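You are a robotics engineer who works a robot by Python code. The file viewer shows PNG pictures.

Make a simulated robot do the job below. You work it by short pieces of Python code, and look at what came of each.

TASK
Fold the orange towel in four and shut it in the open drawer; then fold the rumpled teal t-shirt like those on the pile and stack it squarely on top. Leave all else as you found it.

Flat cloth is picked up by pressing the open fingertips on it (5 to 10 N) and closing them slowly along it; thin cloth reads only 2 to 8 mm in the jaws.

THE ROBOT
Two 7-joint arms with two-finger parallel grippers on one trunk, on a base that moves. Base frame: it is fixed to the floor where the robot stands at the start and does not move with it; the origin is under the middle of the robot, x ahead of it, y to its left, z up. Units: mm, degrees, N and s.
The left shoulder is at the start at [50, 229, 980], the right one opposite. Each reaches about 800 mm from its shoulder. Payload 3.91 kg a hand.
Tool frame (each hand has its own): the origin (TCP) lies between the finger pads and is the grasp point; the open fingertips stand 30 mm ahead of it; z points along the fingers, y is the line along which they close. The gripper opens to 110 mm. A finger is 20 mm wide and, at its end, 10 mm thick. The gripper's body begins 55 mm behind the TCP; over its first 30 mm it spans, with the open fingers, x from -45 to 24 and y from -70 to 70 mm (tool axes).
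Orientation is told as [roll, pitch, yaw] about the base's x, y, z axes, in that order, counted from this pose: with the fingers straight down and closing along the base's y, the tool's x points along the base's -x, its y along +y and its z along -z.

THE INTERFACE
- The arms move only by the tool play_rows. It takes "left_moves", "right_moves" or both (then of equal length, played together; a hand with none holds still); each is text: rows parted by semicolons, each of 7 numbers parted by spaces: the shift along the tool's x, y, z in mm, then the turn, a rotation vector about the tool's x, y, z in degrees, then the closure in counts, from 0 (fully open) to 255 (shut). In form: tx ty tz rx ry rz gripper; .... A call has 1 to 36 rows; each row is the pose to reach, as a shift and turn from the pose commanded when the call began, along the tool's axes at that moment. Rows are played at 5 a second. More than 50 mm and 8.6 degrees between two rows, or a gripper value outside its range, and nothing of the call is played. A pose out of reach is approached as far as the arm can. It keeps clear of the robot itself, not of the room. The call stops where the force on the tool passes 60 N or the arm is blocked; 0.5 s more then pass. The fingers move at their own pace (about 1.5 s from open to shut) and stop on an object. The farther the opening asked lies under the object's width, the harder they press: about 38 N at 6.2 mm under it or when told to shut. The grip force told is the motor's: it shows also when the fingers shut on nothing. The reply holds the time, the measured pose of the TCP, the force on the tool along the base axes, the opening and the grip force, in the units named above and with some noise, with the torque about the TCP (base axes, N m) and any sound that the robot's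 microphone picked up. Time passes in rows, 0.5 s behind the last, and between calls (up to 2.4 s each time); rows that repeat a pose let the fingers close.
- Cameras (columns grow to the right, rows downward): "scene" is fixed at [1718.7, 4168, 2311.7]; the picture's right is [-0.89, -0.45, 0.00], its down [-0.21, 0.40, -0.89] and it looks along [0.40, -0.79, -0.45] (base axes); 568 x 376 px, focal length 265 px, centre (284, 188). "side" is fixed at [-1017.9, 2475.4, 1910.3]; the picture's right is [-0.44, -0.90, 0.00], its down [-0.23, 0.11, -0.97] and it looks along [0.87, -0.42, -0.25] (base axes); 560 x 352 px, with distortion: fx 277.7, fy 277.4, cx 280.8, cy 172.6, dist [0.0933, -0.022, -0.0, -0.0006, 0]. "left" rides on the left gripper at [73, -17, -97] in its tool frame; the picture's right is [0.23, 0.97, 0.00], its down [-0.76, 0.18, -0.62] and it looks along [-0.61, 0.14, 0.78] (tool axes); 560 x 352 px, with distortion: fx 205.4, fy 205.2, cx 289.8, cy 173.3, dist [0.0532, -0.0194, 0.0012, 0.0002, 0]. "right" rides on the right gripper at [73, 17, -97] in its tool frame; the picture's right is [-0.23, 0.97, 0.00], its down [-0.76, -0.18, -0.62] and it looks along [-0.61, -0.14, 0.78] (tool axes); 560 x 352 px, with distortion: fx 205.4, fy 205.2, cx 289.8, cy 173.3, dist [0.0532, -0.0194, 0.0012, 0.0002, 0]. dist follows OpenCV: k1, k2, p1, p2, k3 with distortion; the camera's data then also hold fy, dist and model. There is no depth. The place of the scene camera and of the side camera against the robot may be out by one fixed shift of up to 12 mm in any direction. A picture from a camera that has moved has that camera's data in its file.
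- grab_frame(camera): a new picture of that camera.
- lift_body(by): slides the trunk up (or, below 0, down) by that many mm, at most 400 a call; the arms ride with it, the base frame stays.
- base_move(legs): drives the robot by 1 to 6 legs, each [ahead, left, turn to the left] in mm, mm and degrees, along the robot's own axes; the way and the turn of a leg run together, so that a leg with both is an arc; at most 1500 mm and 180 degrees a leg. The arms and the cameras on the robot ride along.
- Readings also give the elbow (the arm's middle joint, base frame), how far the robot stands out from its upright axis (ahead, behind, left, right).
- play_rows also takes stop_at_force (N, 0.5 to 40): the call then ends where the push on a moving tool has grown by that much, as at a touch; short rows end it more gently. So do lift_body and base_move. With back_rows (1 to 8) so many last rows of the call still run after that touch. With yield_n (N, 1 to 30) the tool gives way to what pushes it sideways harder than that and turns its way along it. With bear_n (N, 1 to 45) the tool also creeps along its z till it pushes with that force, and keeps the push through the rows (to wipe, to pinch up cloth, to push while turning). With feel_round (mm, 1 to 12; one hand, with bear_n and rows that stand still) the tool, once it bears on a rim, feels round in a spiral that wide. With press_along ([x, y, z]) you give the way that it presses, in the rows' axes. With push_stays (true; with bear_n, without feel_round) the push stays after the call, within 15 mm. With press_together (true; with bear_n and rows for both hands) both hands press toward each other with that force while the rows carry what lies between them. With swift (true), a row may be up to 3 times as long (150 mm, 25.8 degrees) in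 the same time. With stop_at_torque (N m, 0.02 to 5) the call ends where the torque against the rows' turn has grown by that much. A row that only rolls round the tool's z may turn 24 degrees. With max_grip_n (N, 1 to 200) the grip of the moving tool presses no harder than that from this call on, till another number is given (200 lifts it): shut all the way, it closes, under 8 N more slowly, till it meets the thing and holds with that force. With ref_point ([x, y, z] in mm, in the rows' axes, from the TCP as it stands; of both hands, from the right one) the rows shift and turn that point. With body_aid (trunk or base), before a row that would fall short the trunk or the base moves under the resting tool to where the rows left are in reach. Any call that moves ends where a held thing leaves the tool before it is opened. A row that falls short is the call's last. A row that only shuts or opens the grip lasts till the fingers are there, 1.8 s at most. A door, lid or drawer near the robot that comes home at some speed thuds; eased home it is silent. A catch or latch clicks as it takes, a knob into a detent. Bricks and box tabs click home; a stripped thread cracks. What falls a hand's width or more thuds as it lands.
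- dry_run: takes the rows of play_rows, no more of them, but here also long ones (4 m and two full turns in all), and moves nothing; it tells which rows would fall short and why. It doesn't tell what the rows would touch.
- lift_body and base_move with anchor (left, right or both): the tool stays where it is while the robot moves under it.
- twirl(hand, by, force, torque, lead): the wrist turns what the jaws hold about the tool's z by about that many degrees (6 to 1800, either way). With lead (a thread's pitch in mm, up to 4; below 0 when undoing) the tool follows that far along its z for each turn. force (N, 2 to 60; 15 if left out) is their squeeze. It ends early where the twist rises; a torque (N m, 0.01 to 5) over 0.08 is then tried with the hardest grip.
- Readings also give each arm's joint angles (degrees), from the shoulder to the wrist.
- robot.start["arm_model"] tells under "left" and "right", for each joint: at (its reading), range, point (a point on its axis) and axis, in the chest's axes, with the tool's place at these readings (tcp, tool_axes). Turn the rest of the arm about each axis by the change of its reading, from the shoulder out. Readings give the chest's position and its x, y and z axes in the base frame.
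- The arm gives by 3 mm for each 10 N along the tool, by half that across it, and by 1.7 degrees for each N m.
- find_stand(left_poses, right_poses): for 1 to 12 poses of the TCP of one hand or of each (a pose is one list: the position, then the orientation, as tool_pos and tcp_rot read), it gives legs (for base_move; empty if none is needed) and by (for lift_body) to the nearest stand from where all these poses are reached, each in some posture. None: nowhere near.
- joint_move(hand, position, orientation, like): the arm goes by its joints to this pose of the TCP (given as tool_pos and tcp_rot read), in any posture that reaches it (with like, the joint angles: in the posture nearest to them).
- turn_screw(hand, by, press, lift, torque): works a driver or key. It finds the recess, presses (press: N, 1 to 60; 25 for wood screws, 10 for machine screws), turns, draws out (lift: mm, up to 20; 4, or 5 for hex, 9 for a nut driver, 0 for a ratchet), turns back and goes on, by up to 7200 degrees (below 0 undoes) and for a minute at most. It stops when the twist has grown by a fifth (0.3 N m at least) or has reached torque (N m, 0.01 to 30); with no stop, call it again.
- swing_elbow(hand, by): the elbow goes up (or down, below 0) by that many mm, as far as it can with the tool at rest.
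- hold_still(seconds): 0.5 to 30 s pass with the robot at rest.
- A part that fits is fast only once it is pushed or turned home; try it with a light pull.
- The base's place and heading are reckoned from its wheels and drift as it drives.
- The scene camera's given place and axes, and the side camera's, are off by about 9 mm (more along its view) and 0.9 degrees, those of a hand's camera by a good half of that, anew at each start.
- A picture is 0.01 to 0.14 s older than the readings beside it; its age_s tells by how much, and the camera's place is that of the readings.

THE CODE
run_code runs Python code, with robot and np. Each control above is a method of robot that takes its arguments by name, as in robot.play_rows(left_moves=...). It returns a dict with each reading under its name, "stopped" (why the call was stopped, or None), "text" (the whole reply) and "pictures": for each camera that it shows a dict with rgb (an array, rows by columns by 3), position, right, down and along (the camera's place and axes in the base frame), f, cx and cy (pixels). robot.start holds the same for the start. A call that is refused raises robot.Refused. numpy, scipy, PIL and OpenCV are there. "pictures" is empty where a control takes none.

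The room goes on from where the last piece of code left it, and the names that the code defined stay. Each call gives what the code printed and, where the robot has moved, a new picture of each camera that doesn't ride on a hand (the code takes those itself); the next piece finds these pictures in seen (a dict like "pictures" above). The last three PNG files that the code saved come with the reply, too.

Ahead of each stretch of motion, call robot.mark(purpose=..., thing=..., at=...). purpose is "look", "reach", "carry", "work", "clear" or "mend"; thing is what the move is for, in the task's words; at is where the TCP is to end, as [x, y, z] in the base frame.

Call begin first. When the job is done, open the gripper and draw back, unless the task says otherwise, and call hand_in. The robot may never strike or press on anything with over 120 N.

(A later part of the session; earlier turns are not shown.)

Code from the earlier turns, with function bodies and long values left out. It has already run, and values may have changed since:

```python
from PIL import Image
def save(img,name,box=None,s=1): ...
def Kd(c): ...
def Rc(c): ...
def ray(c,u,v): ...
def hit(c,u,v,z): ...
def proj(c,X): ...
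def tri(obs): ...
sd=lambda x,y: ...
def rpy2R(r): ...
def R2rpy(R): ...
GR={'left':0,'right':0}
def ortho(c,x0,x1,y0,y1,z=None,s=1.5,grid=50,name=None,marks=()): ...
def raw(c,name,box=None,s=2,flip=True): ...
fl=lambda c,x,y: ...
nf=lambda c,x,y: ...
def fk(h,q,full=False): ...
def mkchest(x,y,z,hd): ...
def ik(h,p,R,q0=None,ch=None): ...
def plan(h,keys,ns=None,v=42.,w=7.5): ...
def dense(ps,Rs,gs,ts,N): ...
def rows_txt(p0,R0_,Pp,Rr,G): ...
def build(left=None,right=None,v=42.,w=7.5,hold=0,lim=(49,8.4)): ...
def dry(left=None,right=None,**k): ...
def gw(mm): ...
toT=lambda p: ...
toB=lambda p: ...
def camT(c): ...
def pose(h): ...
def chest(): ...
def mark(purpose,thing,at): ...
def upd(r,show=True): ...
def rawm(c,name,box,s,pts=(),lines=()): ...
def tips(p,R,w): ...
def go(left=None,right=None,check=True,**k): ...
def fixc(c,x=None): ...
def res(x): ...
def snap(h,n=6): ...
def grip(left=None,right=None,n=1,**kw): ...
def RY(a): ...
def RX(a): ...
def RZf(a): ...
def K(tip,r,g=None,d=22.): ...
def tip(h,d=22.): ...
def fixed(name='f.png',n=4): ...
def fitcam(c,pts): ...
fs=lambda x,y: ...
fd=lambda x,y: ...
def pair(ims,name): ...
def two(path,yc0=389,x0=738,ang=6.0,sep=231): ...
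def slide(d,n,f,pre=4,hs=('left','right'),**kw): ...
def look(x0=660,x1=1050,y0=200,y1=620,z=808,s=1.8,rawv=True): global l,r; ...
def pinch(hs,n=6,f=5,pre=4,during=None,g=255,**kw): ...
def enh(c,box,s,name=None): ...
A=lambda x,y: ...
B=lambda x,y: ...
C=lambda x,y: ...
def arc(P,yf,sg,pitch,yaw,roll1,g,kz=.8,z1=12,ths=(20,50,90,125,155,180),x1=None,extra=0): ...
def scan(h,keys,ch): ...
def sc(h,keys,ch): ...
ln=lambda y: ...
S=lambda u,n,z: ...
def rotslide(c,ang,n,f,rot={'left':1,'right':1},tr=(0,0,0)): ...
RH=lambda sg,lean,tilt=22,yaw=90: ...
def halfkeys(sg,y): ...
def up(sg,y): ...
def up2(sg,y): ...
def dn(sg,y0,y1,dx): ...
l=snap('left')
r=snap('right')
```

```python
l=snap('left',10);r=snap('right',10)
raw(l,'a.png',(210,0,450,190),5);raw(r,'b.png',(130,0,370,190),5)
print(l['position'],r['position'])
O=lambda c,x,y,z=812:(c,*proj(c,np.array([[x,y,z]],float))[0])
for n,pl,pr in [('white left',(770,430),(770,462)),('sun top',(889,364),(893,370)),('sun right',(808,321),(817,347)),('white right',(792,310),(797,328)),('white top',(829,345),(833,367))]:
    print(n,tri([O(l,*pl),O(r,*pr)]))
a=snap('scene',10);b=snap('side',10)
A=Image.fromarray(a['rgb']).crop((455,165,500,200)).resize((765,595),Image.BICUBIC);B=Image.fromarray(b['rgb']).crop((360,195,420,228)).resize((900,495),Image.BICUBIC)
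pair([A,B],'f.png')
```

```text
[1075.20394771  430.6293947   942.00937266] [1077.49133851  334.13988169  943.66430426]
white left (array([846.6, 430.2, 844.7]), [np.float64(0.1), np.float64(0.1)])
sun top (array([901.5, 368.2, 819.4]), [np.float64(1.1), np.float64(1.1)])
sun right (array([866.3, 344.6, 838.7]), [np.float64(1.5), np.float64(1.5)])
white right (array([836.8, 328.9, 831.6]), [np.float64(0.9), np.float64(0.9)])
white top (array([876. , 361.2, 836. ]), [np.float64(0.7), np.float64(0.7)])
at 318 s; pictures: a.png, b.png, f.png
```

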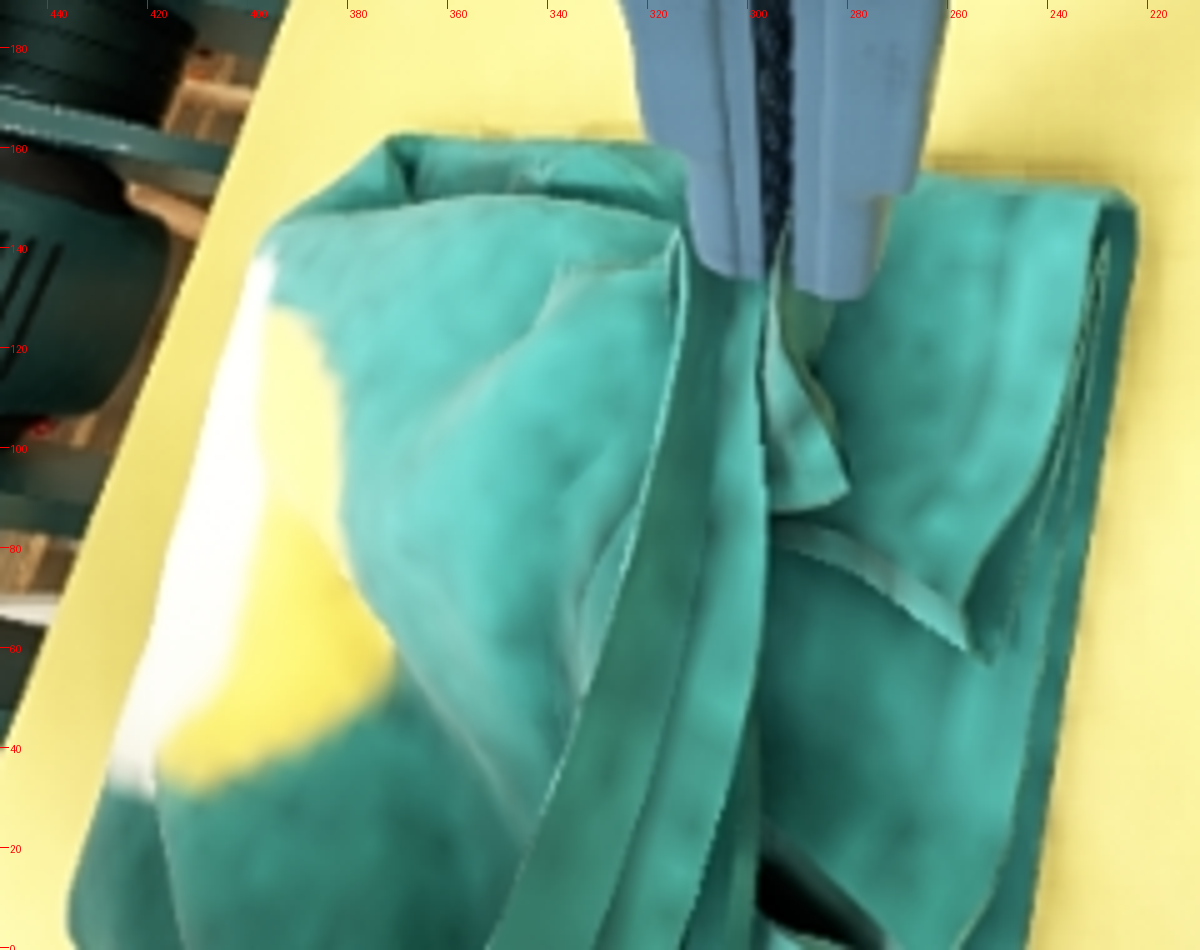

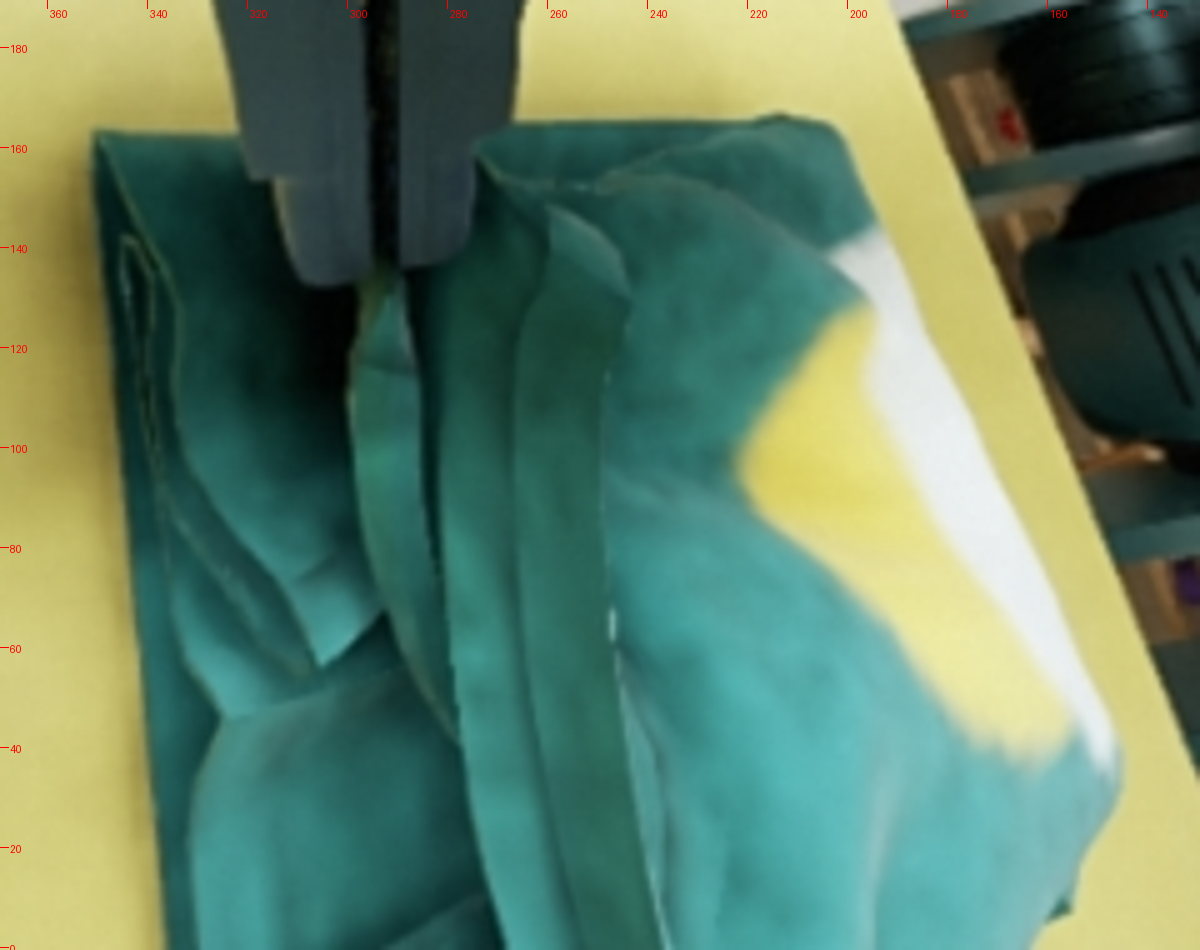

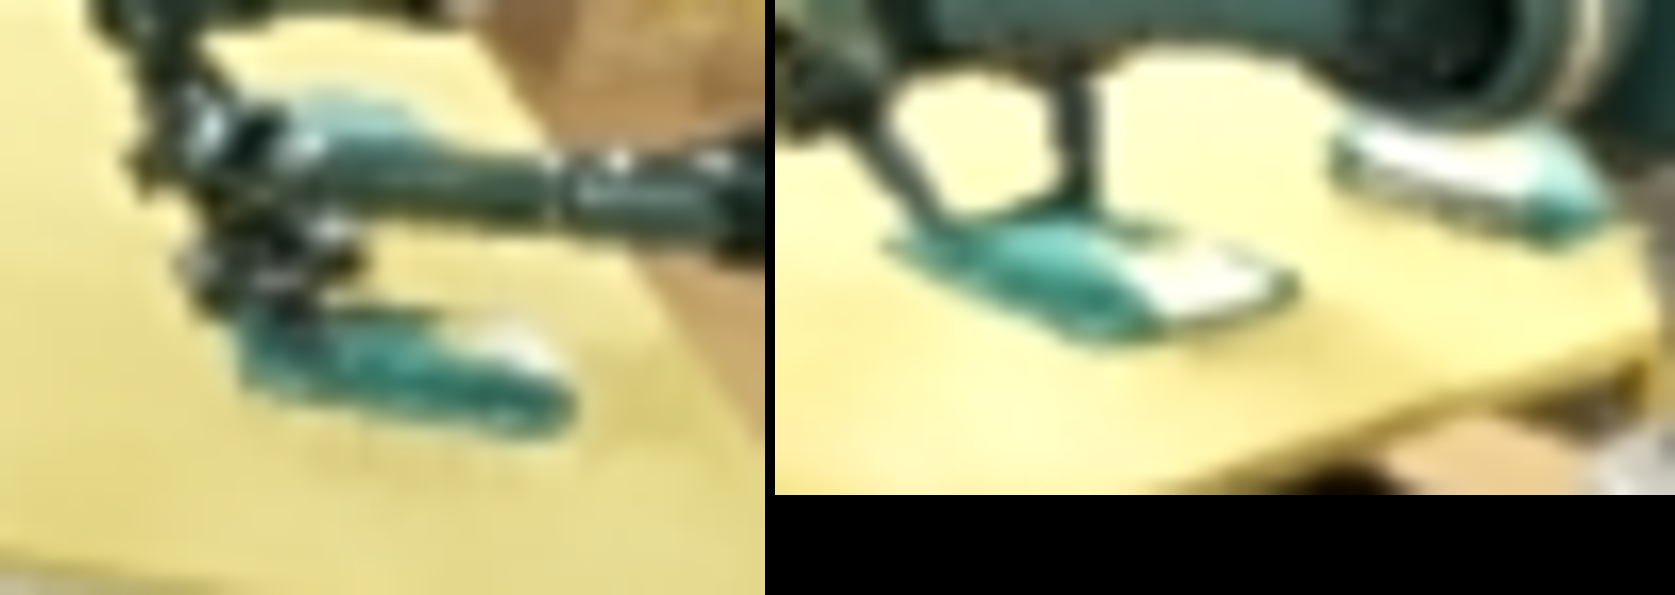

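```python
go([K([976,453,822],RH(1,35),255,30)],[K([980,315,822],RH(-1,35),255,30)],v=10)
mark('clear','teal t-shirt',[900,500,990])
def rel(sg,x,y): return [K([x+2,y,827],RH(sg,35),gw(18),30),K([x+10,y+sg*4,842],RH(sg,31),gw(28),30),K([x+8,y+sg*18,885],RH(sg,20),gw(45),30),K([910,y+sg*40,960],RH(sg,0,18),gw(80),30)]
go(rel(1,976,453),rel(-1,980,315),v=28)
look(760,1080,250,550,z=815,s=2.5)
```

```text
t 318.4 stopped None chestT [ 479.  389. 1170.] hd 0.0
  left [991.7 464.8 845. ] [ 37.1  17.8 103.1] F [ 0.1 -0.7  0.4] w 2.5 38.0 q [ 70.   7. -80.  31. -72.  98. -60.] el [ 821.  638. 1065.]
  right [995.8 302.1 844.9] [ -36.6   17.8 -103.2] F [0.8 0.3 1.1] w 2.2 37.1 q [ 72.   8. -89.  31. -64.  96. -62.] el [ 823.  135. 1075.]
  >> left joints allow a turn about the tool's z of: [110.0, -230.0] | right joints allow a turn about the tool's z of: [240.0, -110.0]
t 321.3 stopped None chestT [ 479.  389. 1170.] hd 0.0
  left [910.4 502.5 988.4] [ 0.2 18.4 89.9] F [ 0.1 -0.5 -0.2] w 80.6 0.1 q [ 80.  44. -78. 109. -87.  80. -27.] el [ 762.  821. 1134.]
  right [910.8 265.4 989. ] [ -0.4  18.3 -89.9] F [-0.  -0.1  0.3] w 80.6 0.1 q [ 89.  47. -89. 109. -81.  74. -29.] el [ 757.  -52. 1167.]
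  >> left joints allow a turn about the tool's z of: [140.0, -200.0] | right joints allow a turn about the tool's z of: [200.0, -140.0]
at 321 s; pictures: scene, side, l.png, o.png
```

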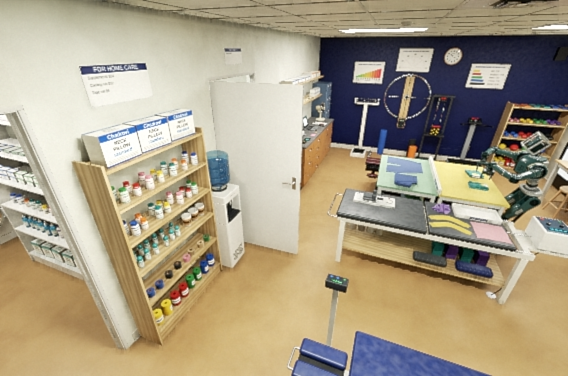

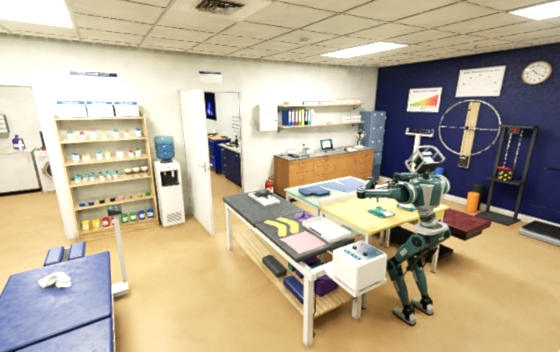

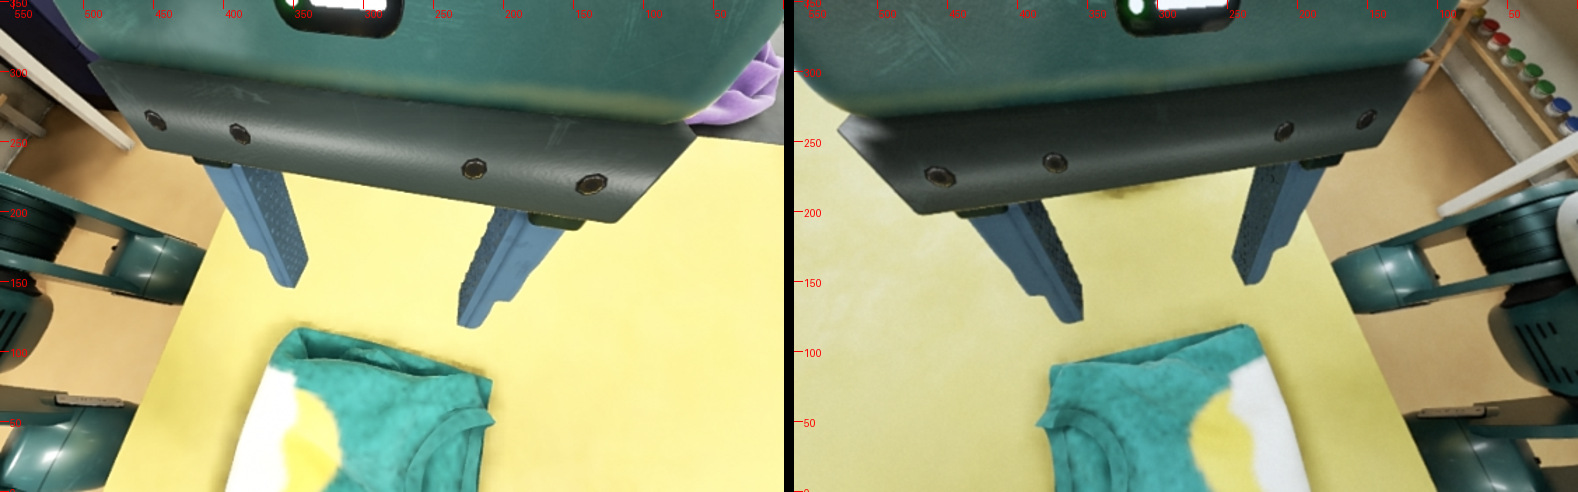

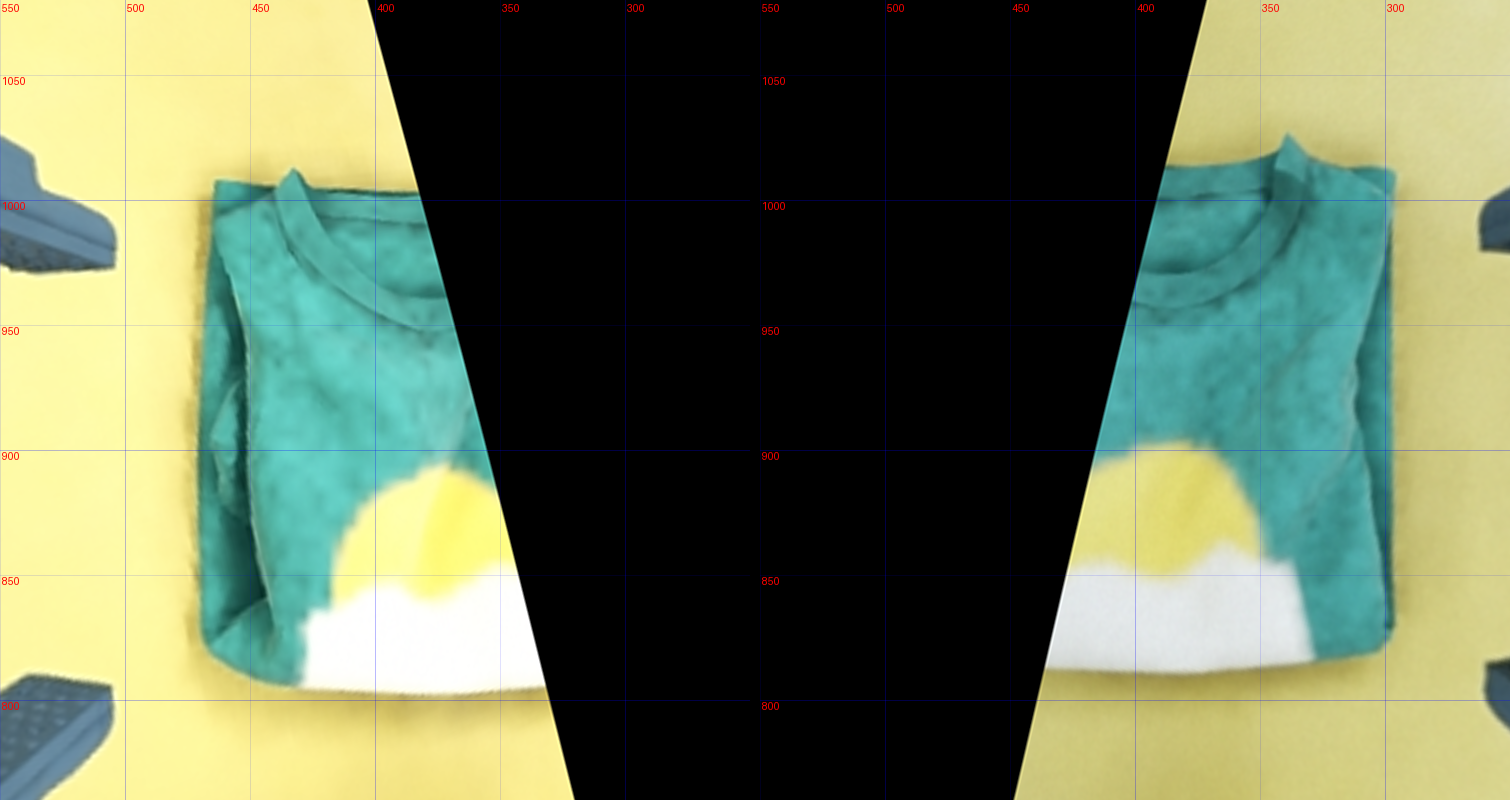

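```python
l=snap('left',10);r=snap('right',10)
O=lambda c,x,y,z=815:(c,*proj(c,np.array([[x,y,z]],float))[0])
for n,pl,pr in [('sun top',(894,372),(904,380)),('cloud dip',(840,376),(848,390)),('cloud top',(855,350),(863,363)),('neck',(961,378),(970,385))]:
    print(n,tri([O(l,*pl),O(r,*pr)]))
print(l['position'],r['position'])
pair([raw(l,None,(190,0,410,130),3.6),raw(r,None,(170,0,400,130),3.6)],'a.png')
a=snap('scene',10);b=snap('side',10)
A=Image.fromarray(a['rgb']).crop((455,165,500,200)).resize((765,595),Image.BICUBIC);B=Image.fromarray(b['rgb']).crop((360,195,420,228)).resize((900,495),Image.BICUBIC)
pair([A,B],'f.png')
```

```text
sun top (array([900.5, 376.5, 830.1]), [np.float64(4.6), np.float64(4.6)])
cloud dip (array([851. , 383.3, 839.1]), [np.float64(3.4), np.float64(3.4)])
cloud top (array([864.3, 358.8, 837.4]), [np.float64(3.5), np.float64(3.5)])
neck (array([963.7, 381.4, 828.3]), [np.float64(4.2), np.float64(4.2)])
[ 928.75379076  462.59748747 1102.49626519] [ 925.17561806  304.24234768 1103.49748276]
at 321 s; pictures: a.png, f.png
```

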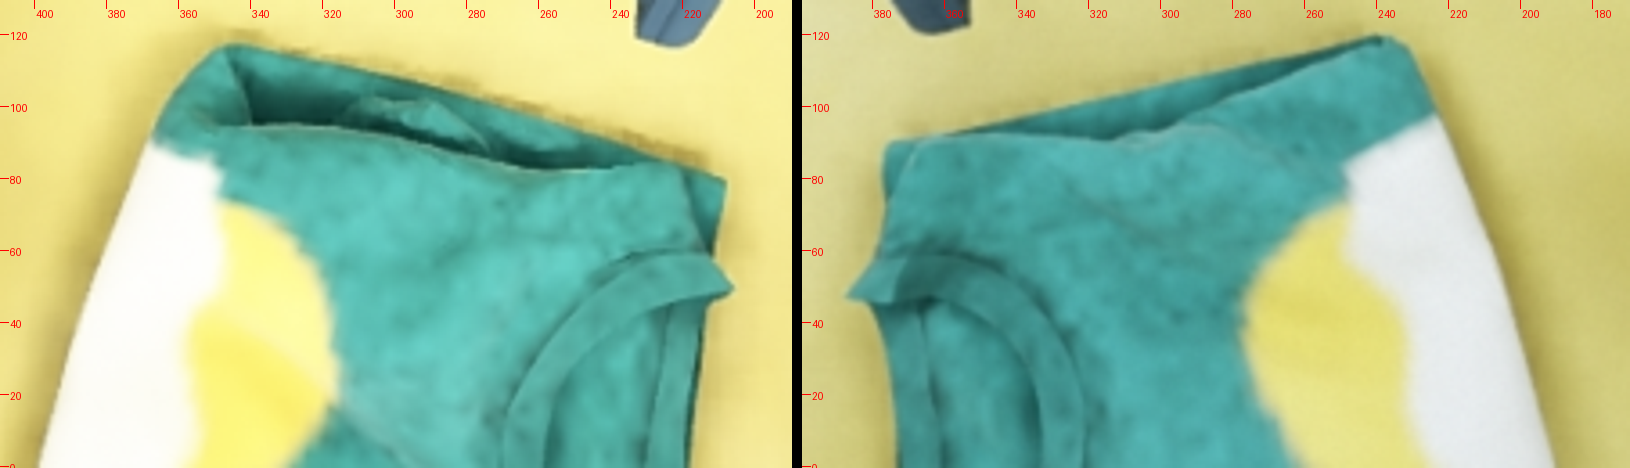

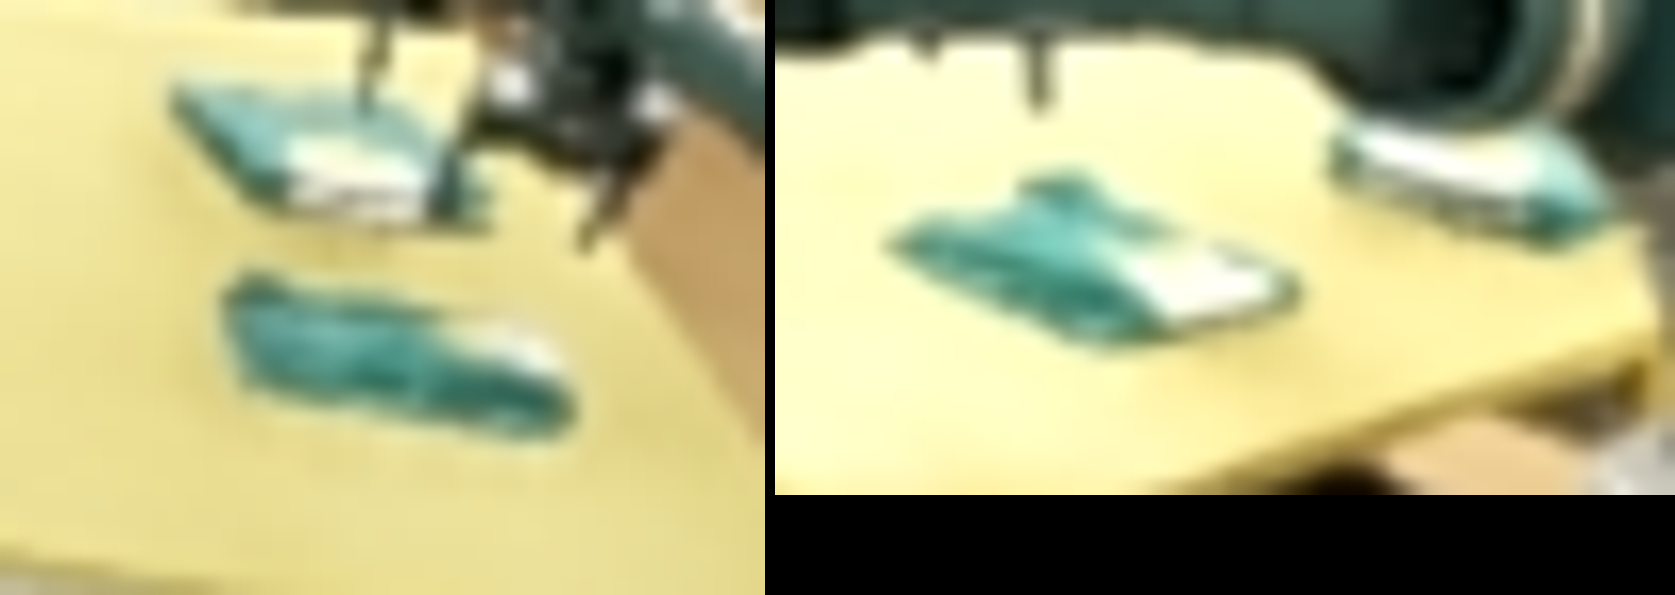

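```python
mark('work','teal t-shirt press flat',[872,452,845])
g=gw(80)
go([K([880,440,880],RH(1,0,28),g,30),K([870,426,822],RH(1,0,28),g,30)],[K([884,328,880],RH(-1,0,28),g,30),K([876,342,824],RH(-1,0,28),g,30)],v=30)
slide({'left':[0,14,0],'right':[0,-12,0]},4,8,pre=5)
print(tip('left',30),tip('right',30))
l=snap('left');r=snap('right')
pair([raw(l,None,s=1.4),raw(r,None,s=1.4)],'l.png')
pair([ortho(l,760,1080,250,550,z=815,s=2.5),ortho(r,760,1080,250,550,z=815,s=2.5)],'o.png')
```

```text
t 323.6 stopped None chestT [ 479.  389. 1171.] hd 0.0
  left [869.9 441.2 848.2] [ 0.  27.6 89.8] F [ 0.3 -0.2  0.7] w 80.6 0.1 q [  62.   40.  -86.  109. -104.   58.  -24.] el [ 752.  802. 1056.]
  right [876.5 328.1 850.3] [ -0.1  27.9 -90.1] F [-0.  -0.1  0.9] w 80.6 0.1 q [ 72.  41. -97. 109. -98.  51. -24.] el [ 761.  -29. 1092.]
  >> left joints allow a turn about the tool's z of: [150.0, -200.0] | right joints allow a turn about the tool's z of: [200.0, -150.0]
t 326.4 stopped None chestT [ 478.  389. 1171.] hd 0.0
  left [869.9 444.8 837.7] [-0.5 28.6 89.4] F [-0.7 -3.6  9.8] w 79.9 0.0 q [  61.   41.  -86.  108. -104.   56.  -26.] el [ 746.  805. 1052.]
  right [876.6 325.1 840. ] [  0.4  28.6 -89.8] F [-0.2  3.4  8.4] w 79.9 0.0 q [ 70.  42. -97. 108. -98.  49. -26.] el [ 758.  -30. 1086.]
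  >> left joints allow a turn about the tool's z of: [150.0, -200.0] | right joints allow a turn about the tool's z of: [200.0, -140.0]
[870.03220793 430.44512797 811.36151366] [876.74883662 339.50970874 813.66115261]
at 327 s; pictures: scene, side, l.png, o.png
```

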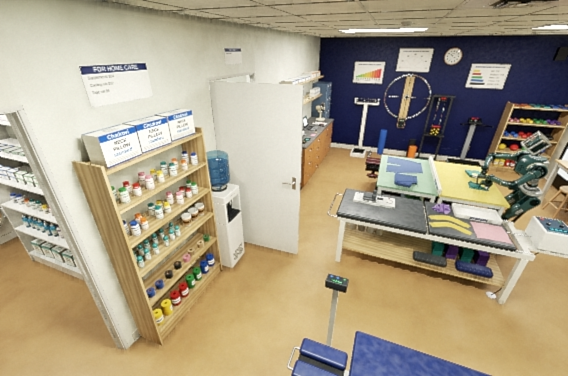

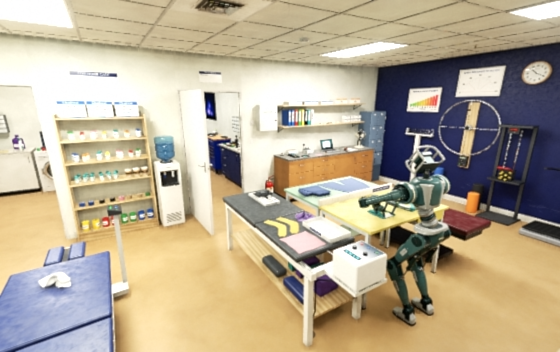

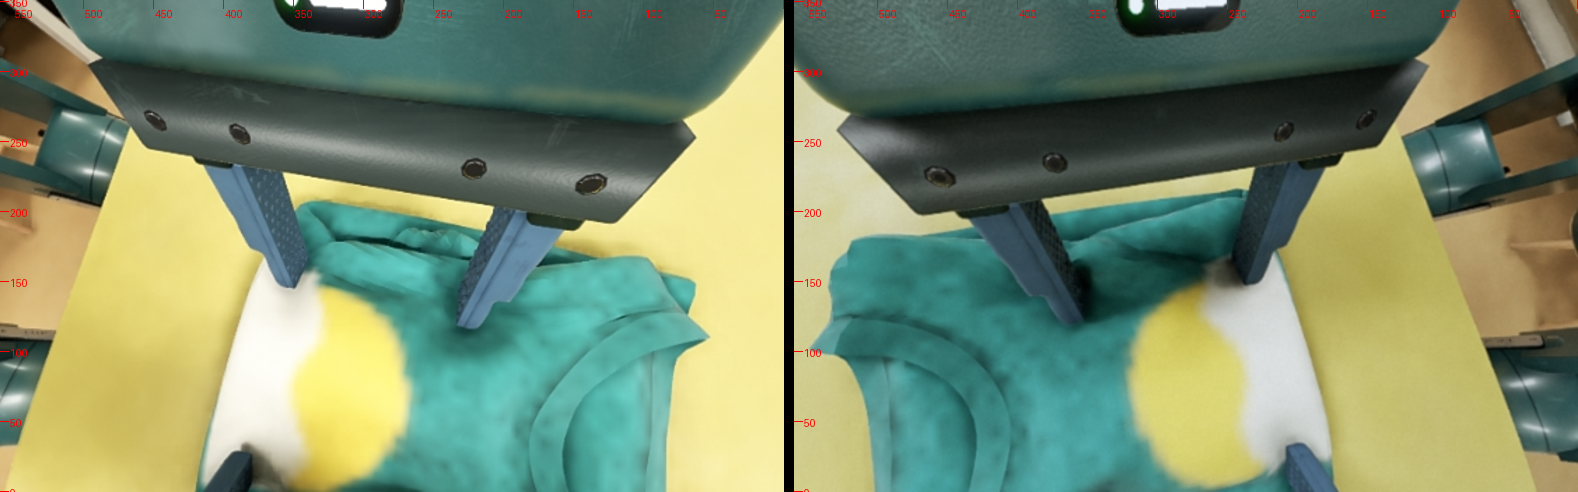

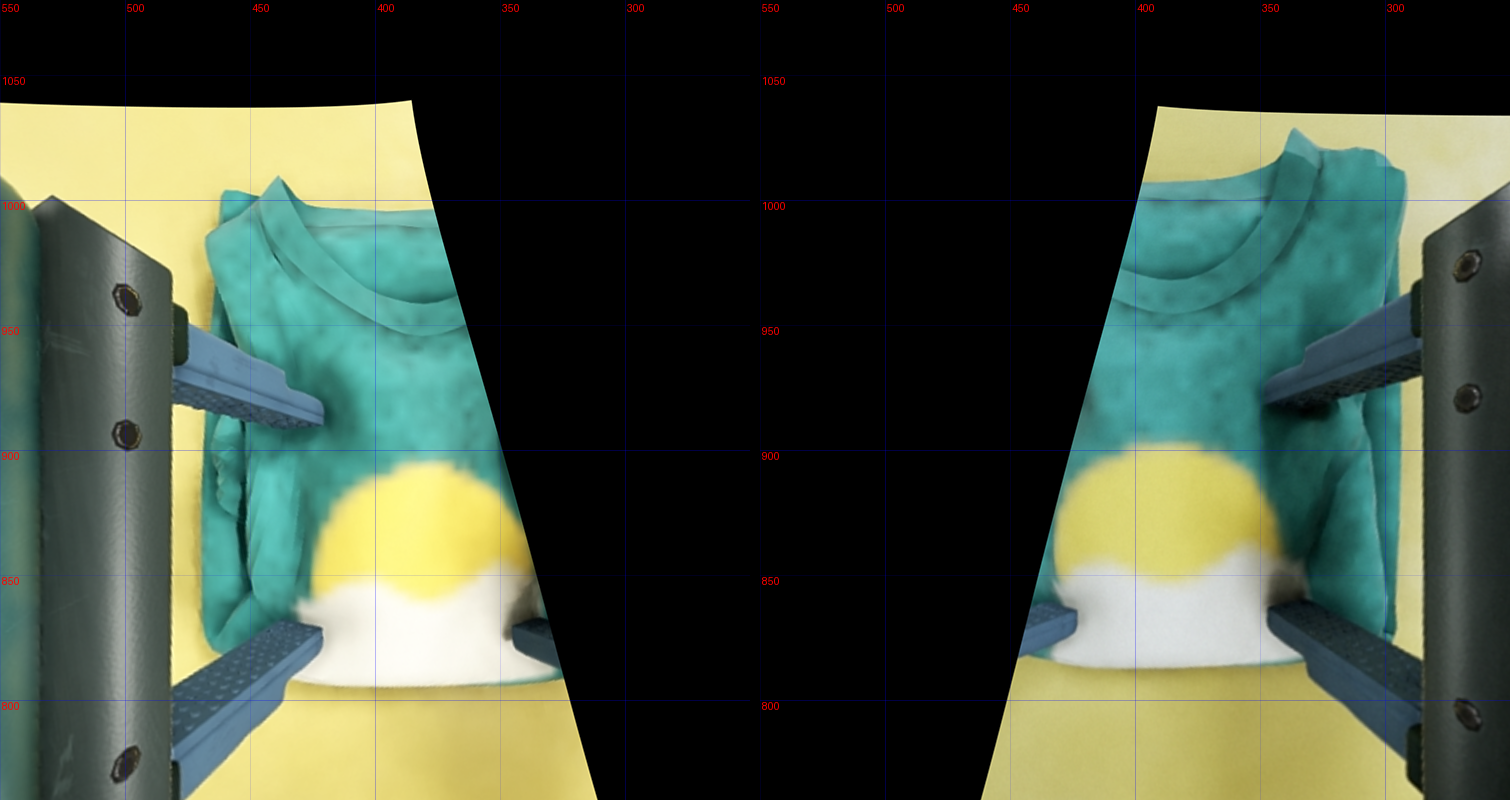

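```python
slide({'left':[0,20,0],'right':[0,-22,0]},5,4,pre=0)
tl=tip('left',30);tr=tip('right',30);print(tl,tr)
mark('reach','teal t-shirt packet',[830,400,960])
go([K(tl+[0,6,35],RH(1,0,28),g,30),K([870,480,930],RH(1,0,15,70),g,30),K([850,520,1000],rpy2R([0,0,30]),g,30)],
   [K(tr+[0,-6,35],RH(-1,0,28),g,30),K([870,300,920],RH(-1,0,18,80),g,30),K([850,290,970],RH(-1,0,10,70),gw(64),30)])
look(760,1080,250,550,z=815,s=2.5)
```

```text
t 329.0 stopped None chestT [ 477.  389. 1171.] hd 0.0
  left [868.9 460.3 837.3] [-0.7 29.2 89.3] F [-0.2 -9.5 11.5] w 79.9 0.1 q [  60.   44.  -86.  109. -103.   55.  -28.] el [ 736.  819. 1054.]
  right [876.2 306.4 839.6] [  0.5  28.9 -89.8] F [-0.1  7.4 11. ] w 79.9 0.0 q [ 70.  45. -97. 109. -97.  49. -29.] el [ 747.  -45. 1089.]
  >> left joints allow a turn about the tool's z of: [140.0, -240.0] | right joints allow a turn about the tool's z of: [200.0, -140.0]
[869.05944607 445.63657687 811.11429208] [876.43467584 320.89864395 813.33706424]
t 332.6 stopped None chestT [ 479.  389. 1169.] hd 0.0
  left [ 852.7  520.7 1025.6] [ 1.6  0.  30.5] F [ 0.2 -0.5 -0.4] w 80.3 0.0 q [ 91.  40. -82. 119. -85.  99. -71.] el [ 778.  803. 1175.]
  right [851.7 284.2 994.1] [  2.7   8.4 -69.9] F [0.1 0.1 0.2] w 64.8 0.1 q [ 94.  42. -92. 120. -85.  81. -32.] el [ 770.  -34. 1184.]
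  >> left joints allow a turn about the tool's z of: [100.0, -240.0] | right joints allow a turn about the tool's z of: [200.0, -140.0]
at 333 s; pictures: scene, side, l.png, o.png
```

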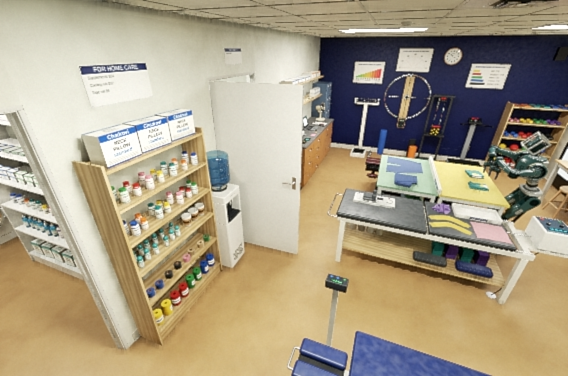

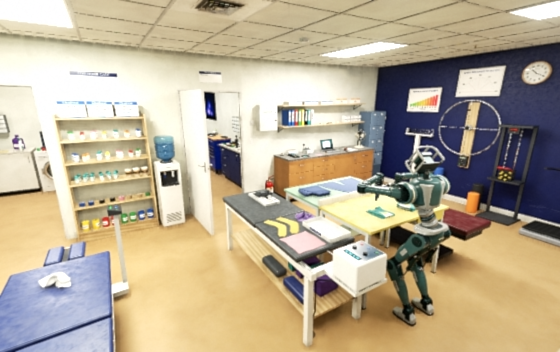

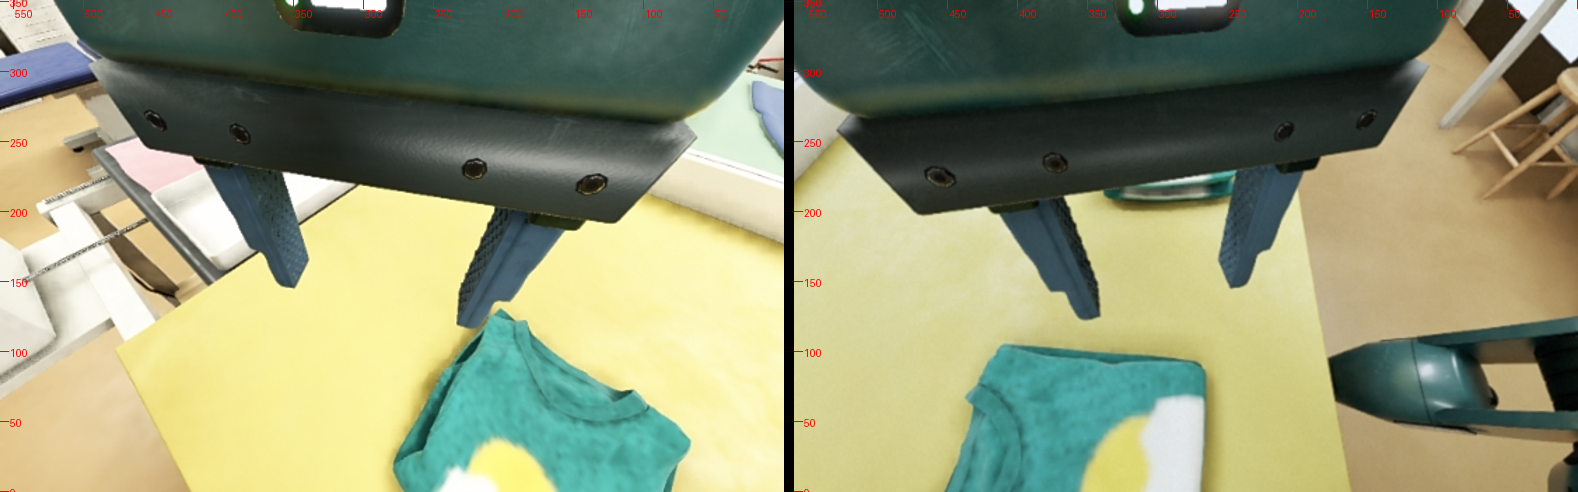

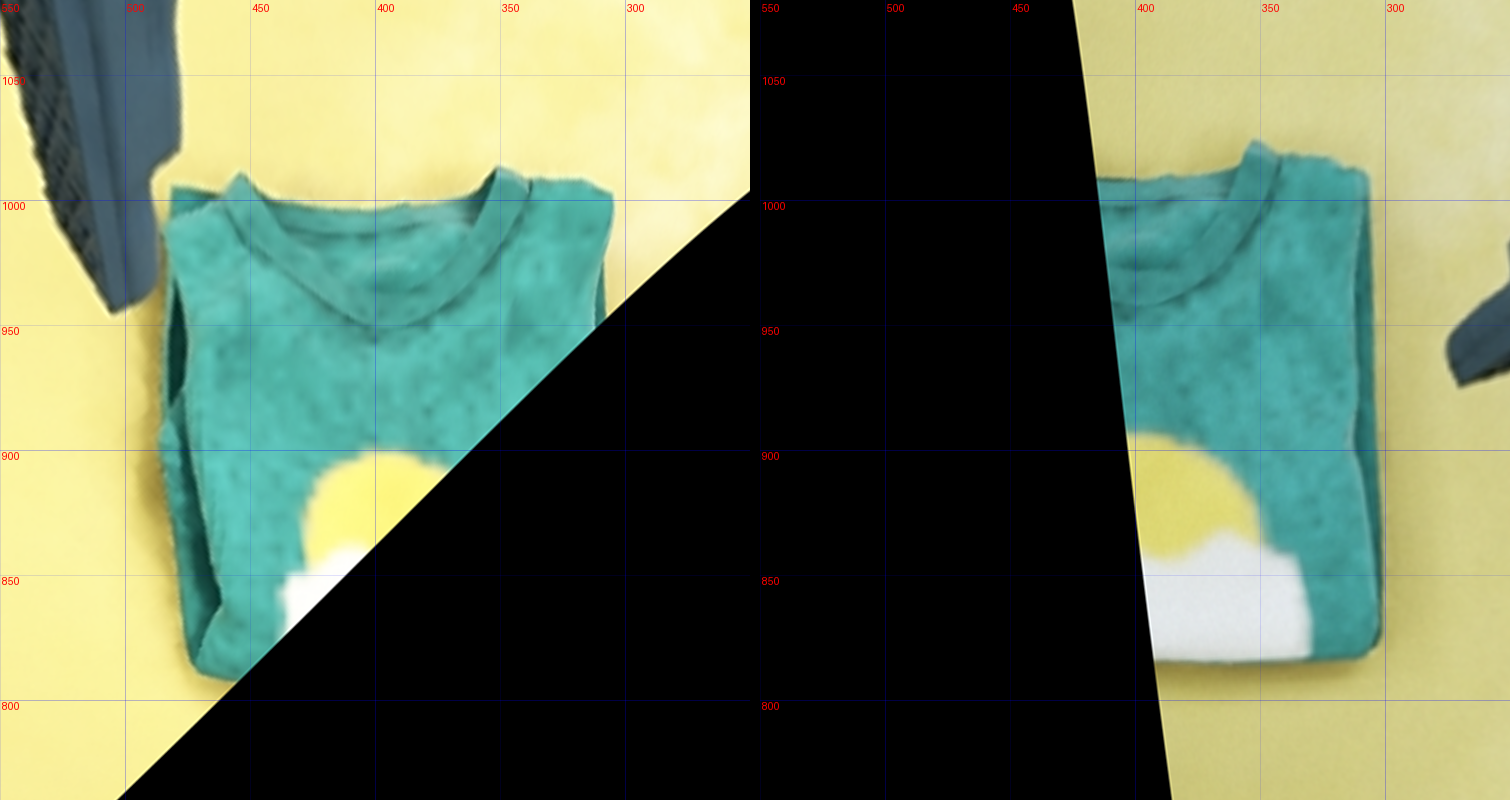

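```python
l=snap('left',10);r=snap('right',10)
O=lambda c,x,y,z=815:(c,*proj(c,np.array([[x,y,z]],float))[0])
for n,pl,pr in [('sun top',(900,396),(907,397)),('tip R',(1013,350),(1023,352)),('neck',(960,395),(969,397)),('corner R',(1001,305),(1011,307))]:
    print(n,tri([O(l,*pl),O(r,*pr)]))
print(l['position'],r['position'])
pair([raw(l,None,(50,0,290,140),3.3),raw(r,None,(250,0,470,140),3.3)],'a.png')
a=snap('scene',10);b=snap('side',10)
A=Image.fromarray(a['rgb']).crop((455,165,500,200)).resize((765,595),Image.BICUBIC);B=Image.fromarray(b['rgb']).crop((360,195,420,228)).resize((900,495),Image.BICUBIC)
pair([A,B],'f.png')
```

```text
sun top (array([903.8, 396.3, 814.1]), [np.float64(3.4), np.float64(3.4)])
tip R (array([1015.1,  351.3,  819.4]), [np.float64(4.3), np.float64(4.3)])
neck (array([963.6, 395.7, 816.9]), [np.float64(4.2), np.float64(4.2)])
corner R (array([1002.5,  307.4,  820.7]), [np.float64(4.4), np.float64(4.4)])
[ 800.45631184  464.9634019  1120.93217236] [ 840.46122684  341.44351095 1100.6994544 ]
at 333 s; pictures: a.png, f.png
```

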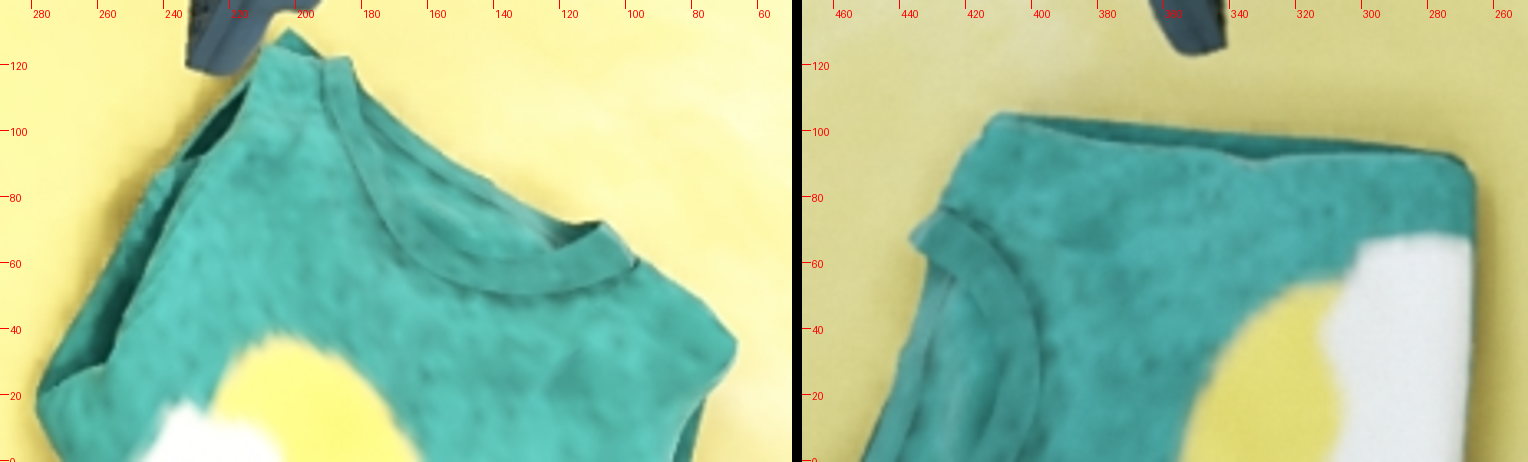

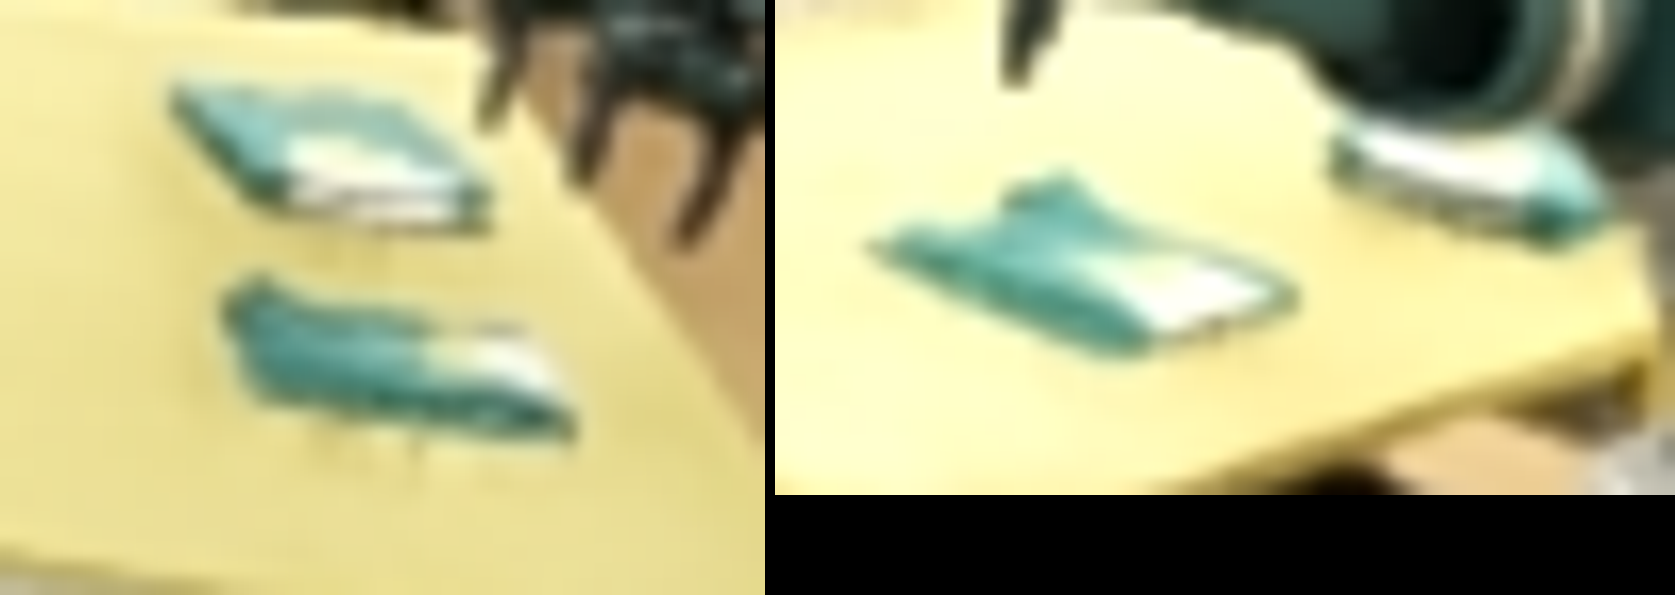

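```python
F0=np.array([877.,89.,0]);PY=-79.
def PF(a,b,z,F=None,yaw=None):
    F=F0 if F is None else F;yaw=PY if yaw is None else yaw
    return F+RZf(yaw)@np.array([a,b,0.])+[0,0,z]
def RP(yaw,lean): return RZf(yaw)@RY(-lean)@rpy2R([0,0,-90])
print(RP(-79,45)[:,2],PF(187,88,828),PF(187,-88,828))
g=gw(56)
RK=[K([832,389,860],RP(2.5,6),g,30),K([832,389,807],RP(2.5,6),g,30),K([856,390,807],RP(2.5,6),255,30),K([900,392,900],RP(2.5,10),255,30),K([940,380,990],RP(0,12),255,30),
    K([935,150,1020],RP(-45,18),255,30),K(PF(175,0,1005),RP(-79,25),255,30),K(PF(110,0,920),RP(-79,38),255,30),K(PF(40,0,840),RP(-79,50),255,30),K(PF(-10,0,885),RP(-79,48),g,30)]
LK=[K([820,560,1040],rpy2R([0,0,0]),GR['left'],30)]+[K([800,580,1060],rpy2R([0,0,-35]),GR['left'],30)]*9
dry(LK,RK)
print(sc('right',RK,chest()))
```

```text
[ 0.13492233 -0.69411524 -0.70710678] [999.06447428 -77.77309171 828.        ] [ 826.29808999 -111.3554749   828.        ]
dry 39 every row is in reach
[(0.0, 16, 113, 82, 6), (0.0, 15, 109, 77, 6), (0.0, 15, 104, 76, 1), (0.0, 16, 104, 82, -3), (0.0, 17, 99, 89, -9), (0.0, 50, 114, 99, 18), (0.0, 75, 107, 102, 18), (0.0, 64, 117, 104, 42), (0.0, 44, 111, 112, 62), (0.0, 36, 116, 112, 72)]
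at 333 s; pictures: scene, side
```

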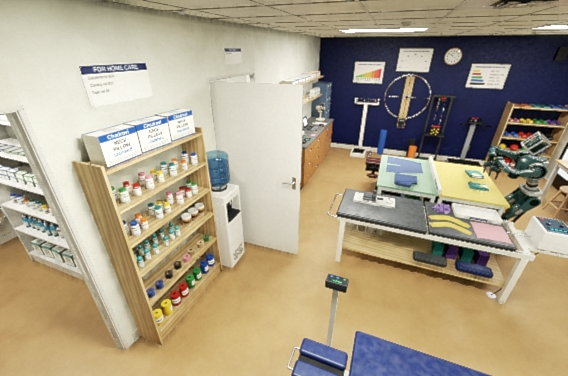

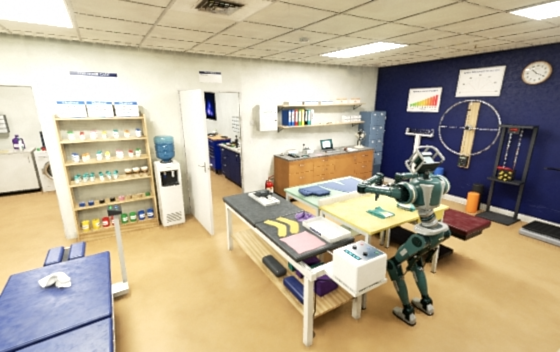

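```python
mark('reach','folded teal t-shirt',[829,389,837])
go([K([820,560,1040],rpy2R([0,0,0]),GR['left'],30),K([800,590,1060],rpy2R([0,0,-35]),GR['left'],30)],[K([838,360,910],RP(8,3),gw(56),30),K([832,389,850],RP(2.5,6),gw(56),30)])
l=snap('left');r=snap('right')
pair([raw(l,None,s=1.4),raw(r,None,s=1.4)],'l.png')
pair([ortho(l,760,1080,250,550,z=815,s=2.5),ortho(r,760,1080,250,550,z=815,s=2.5)],'o.png')
```

```text
t 335.1 stopped None chestT [ 479.  389. 1170.] hd 0.0
  left [ 799.6  590.5 1090. ] [  0.1  -0.1 -35.2] F [-0.2 -0.2 -0.4] w 80.3 0.0 q [  97.   56.  -73.  130.  -72.  105. -139.] el [ 714.  867. 1197.]
  right [828.5 389.4 880. ] [  6.1   0.3 -87.5] F [0.  0.  0.2] w 56.2 0.1 q [  84.   16. -104.  112. -107.   79.    7.] el [ 831.   95. 1134.]
  >> left joints allow a turn about the tool's z of: [30.0, -320.0] | right joints allow a turn about the tool's z of: [190.0, -180.0]
at 335 s; pictures: scene, side, l.png, o.png
```

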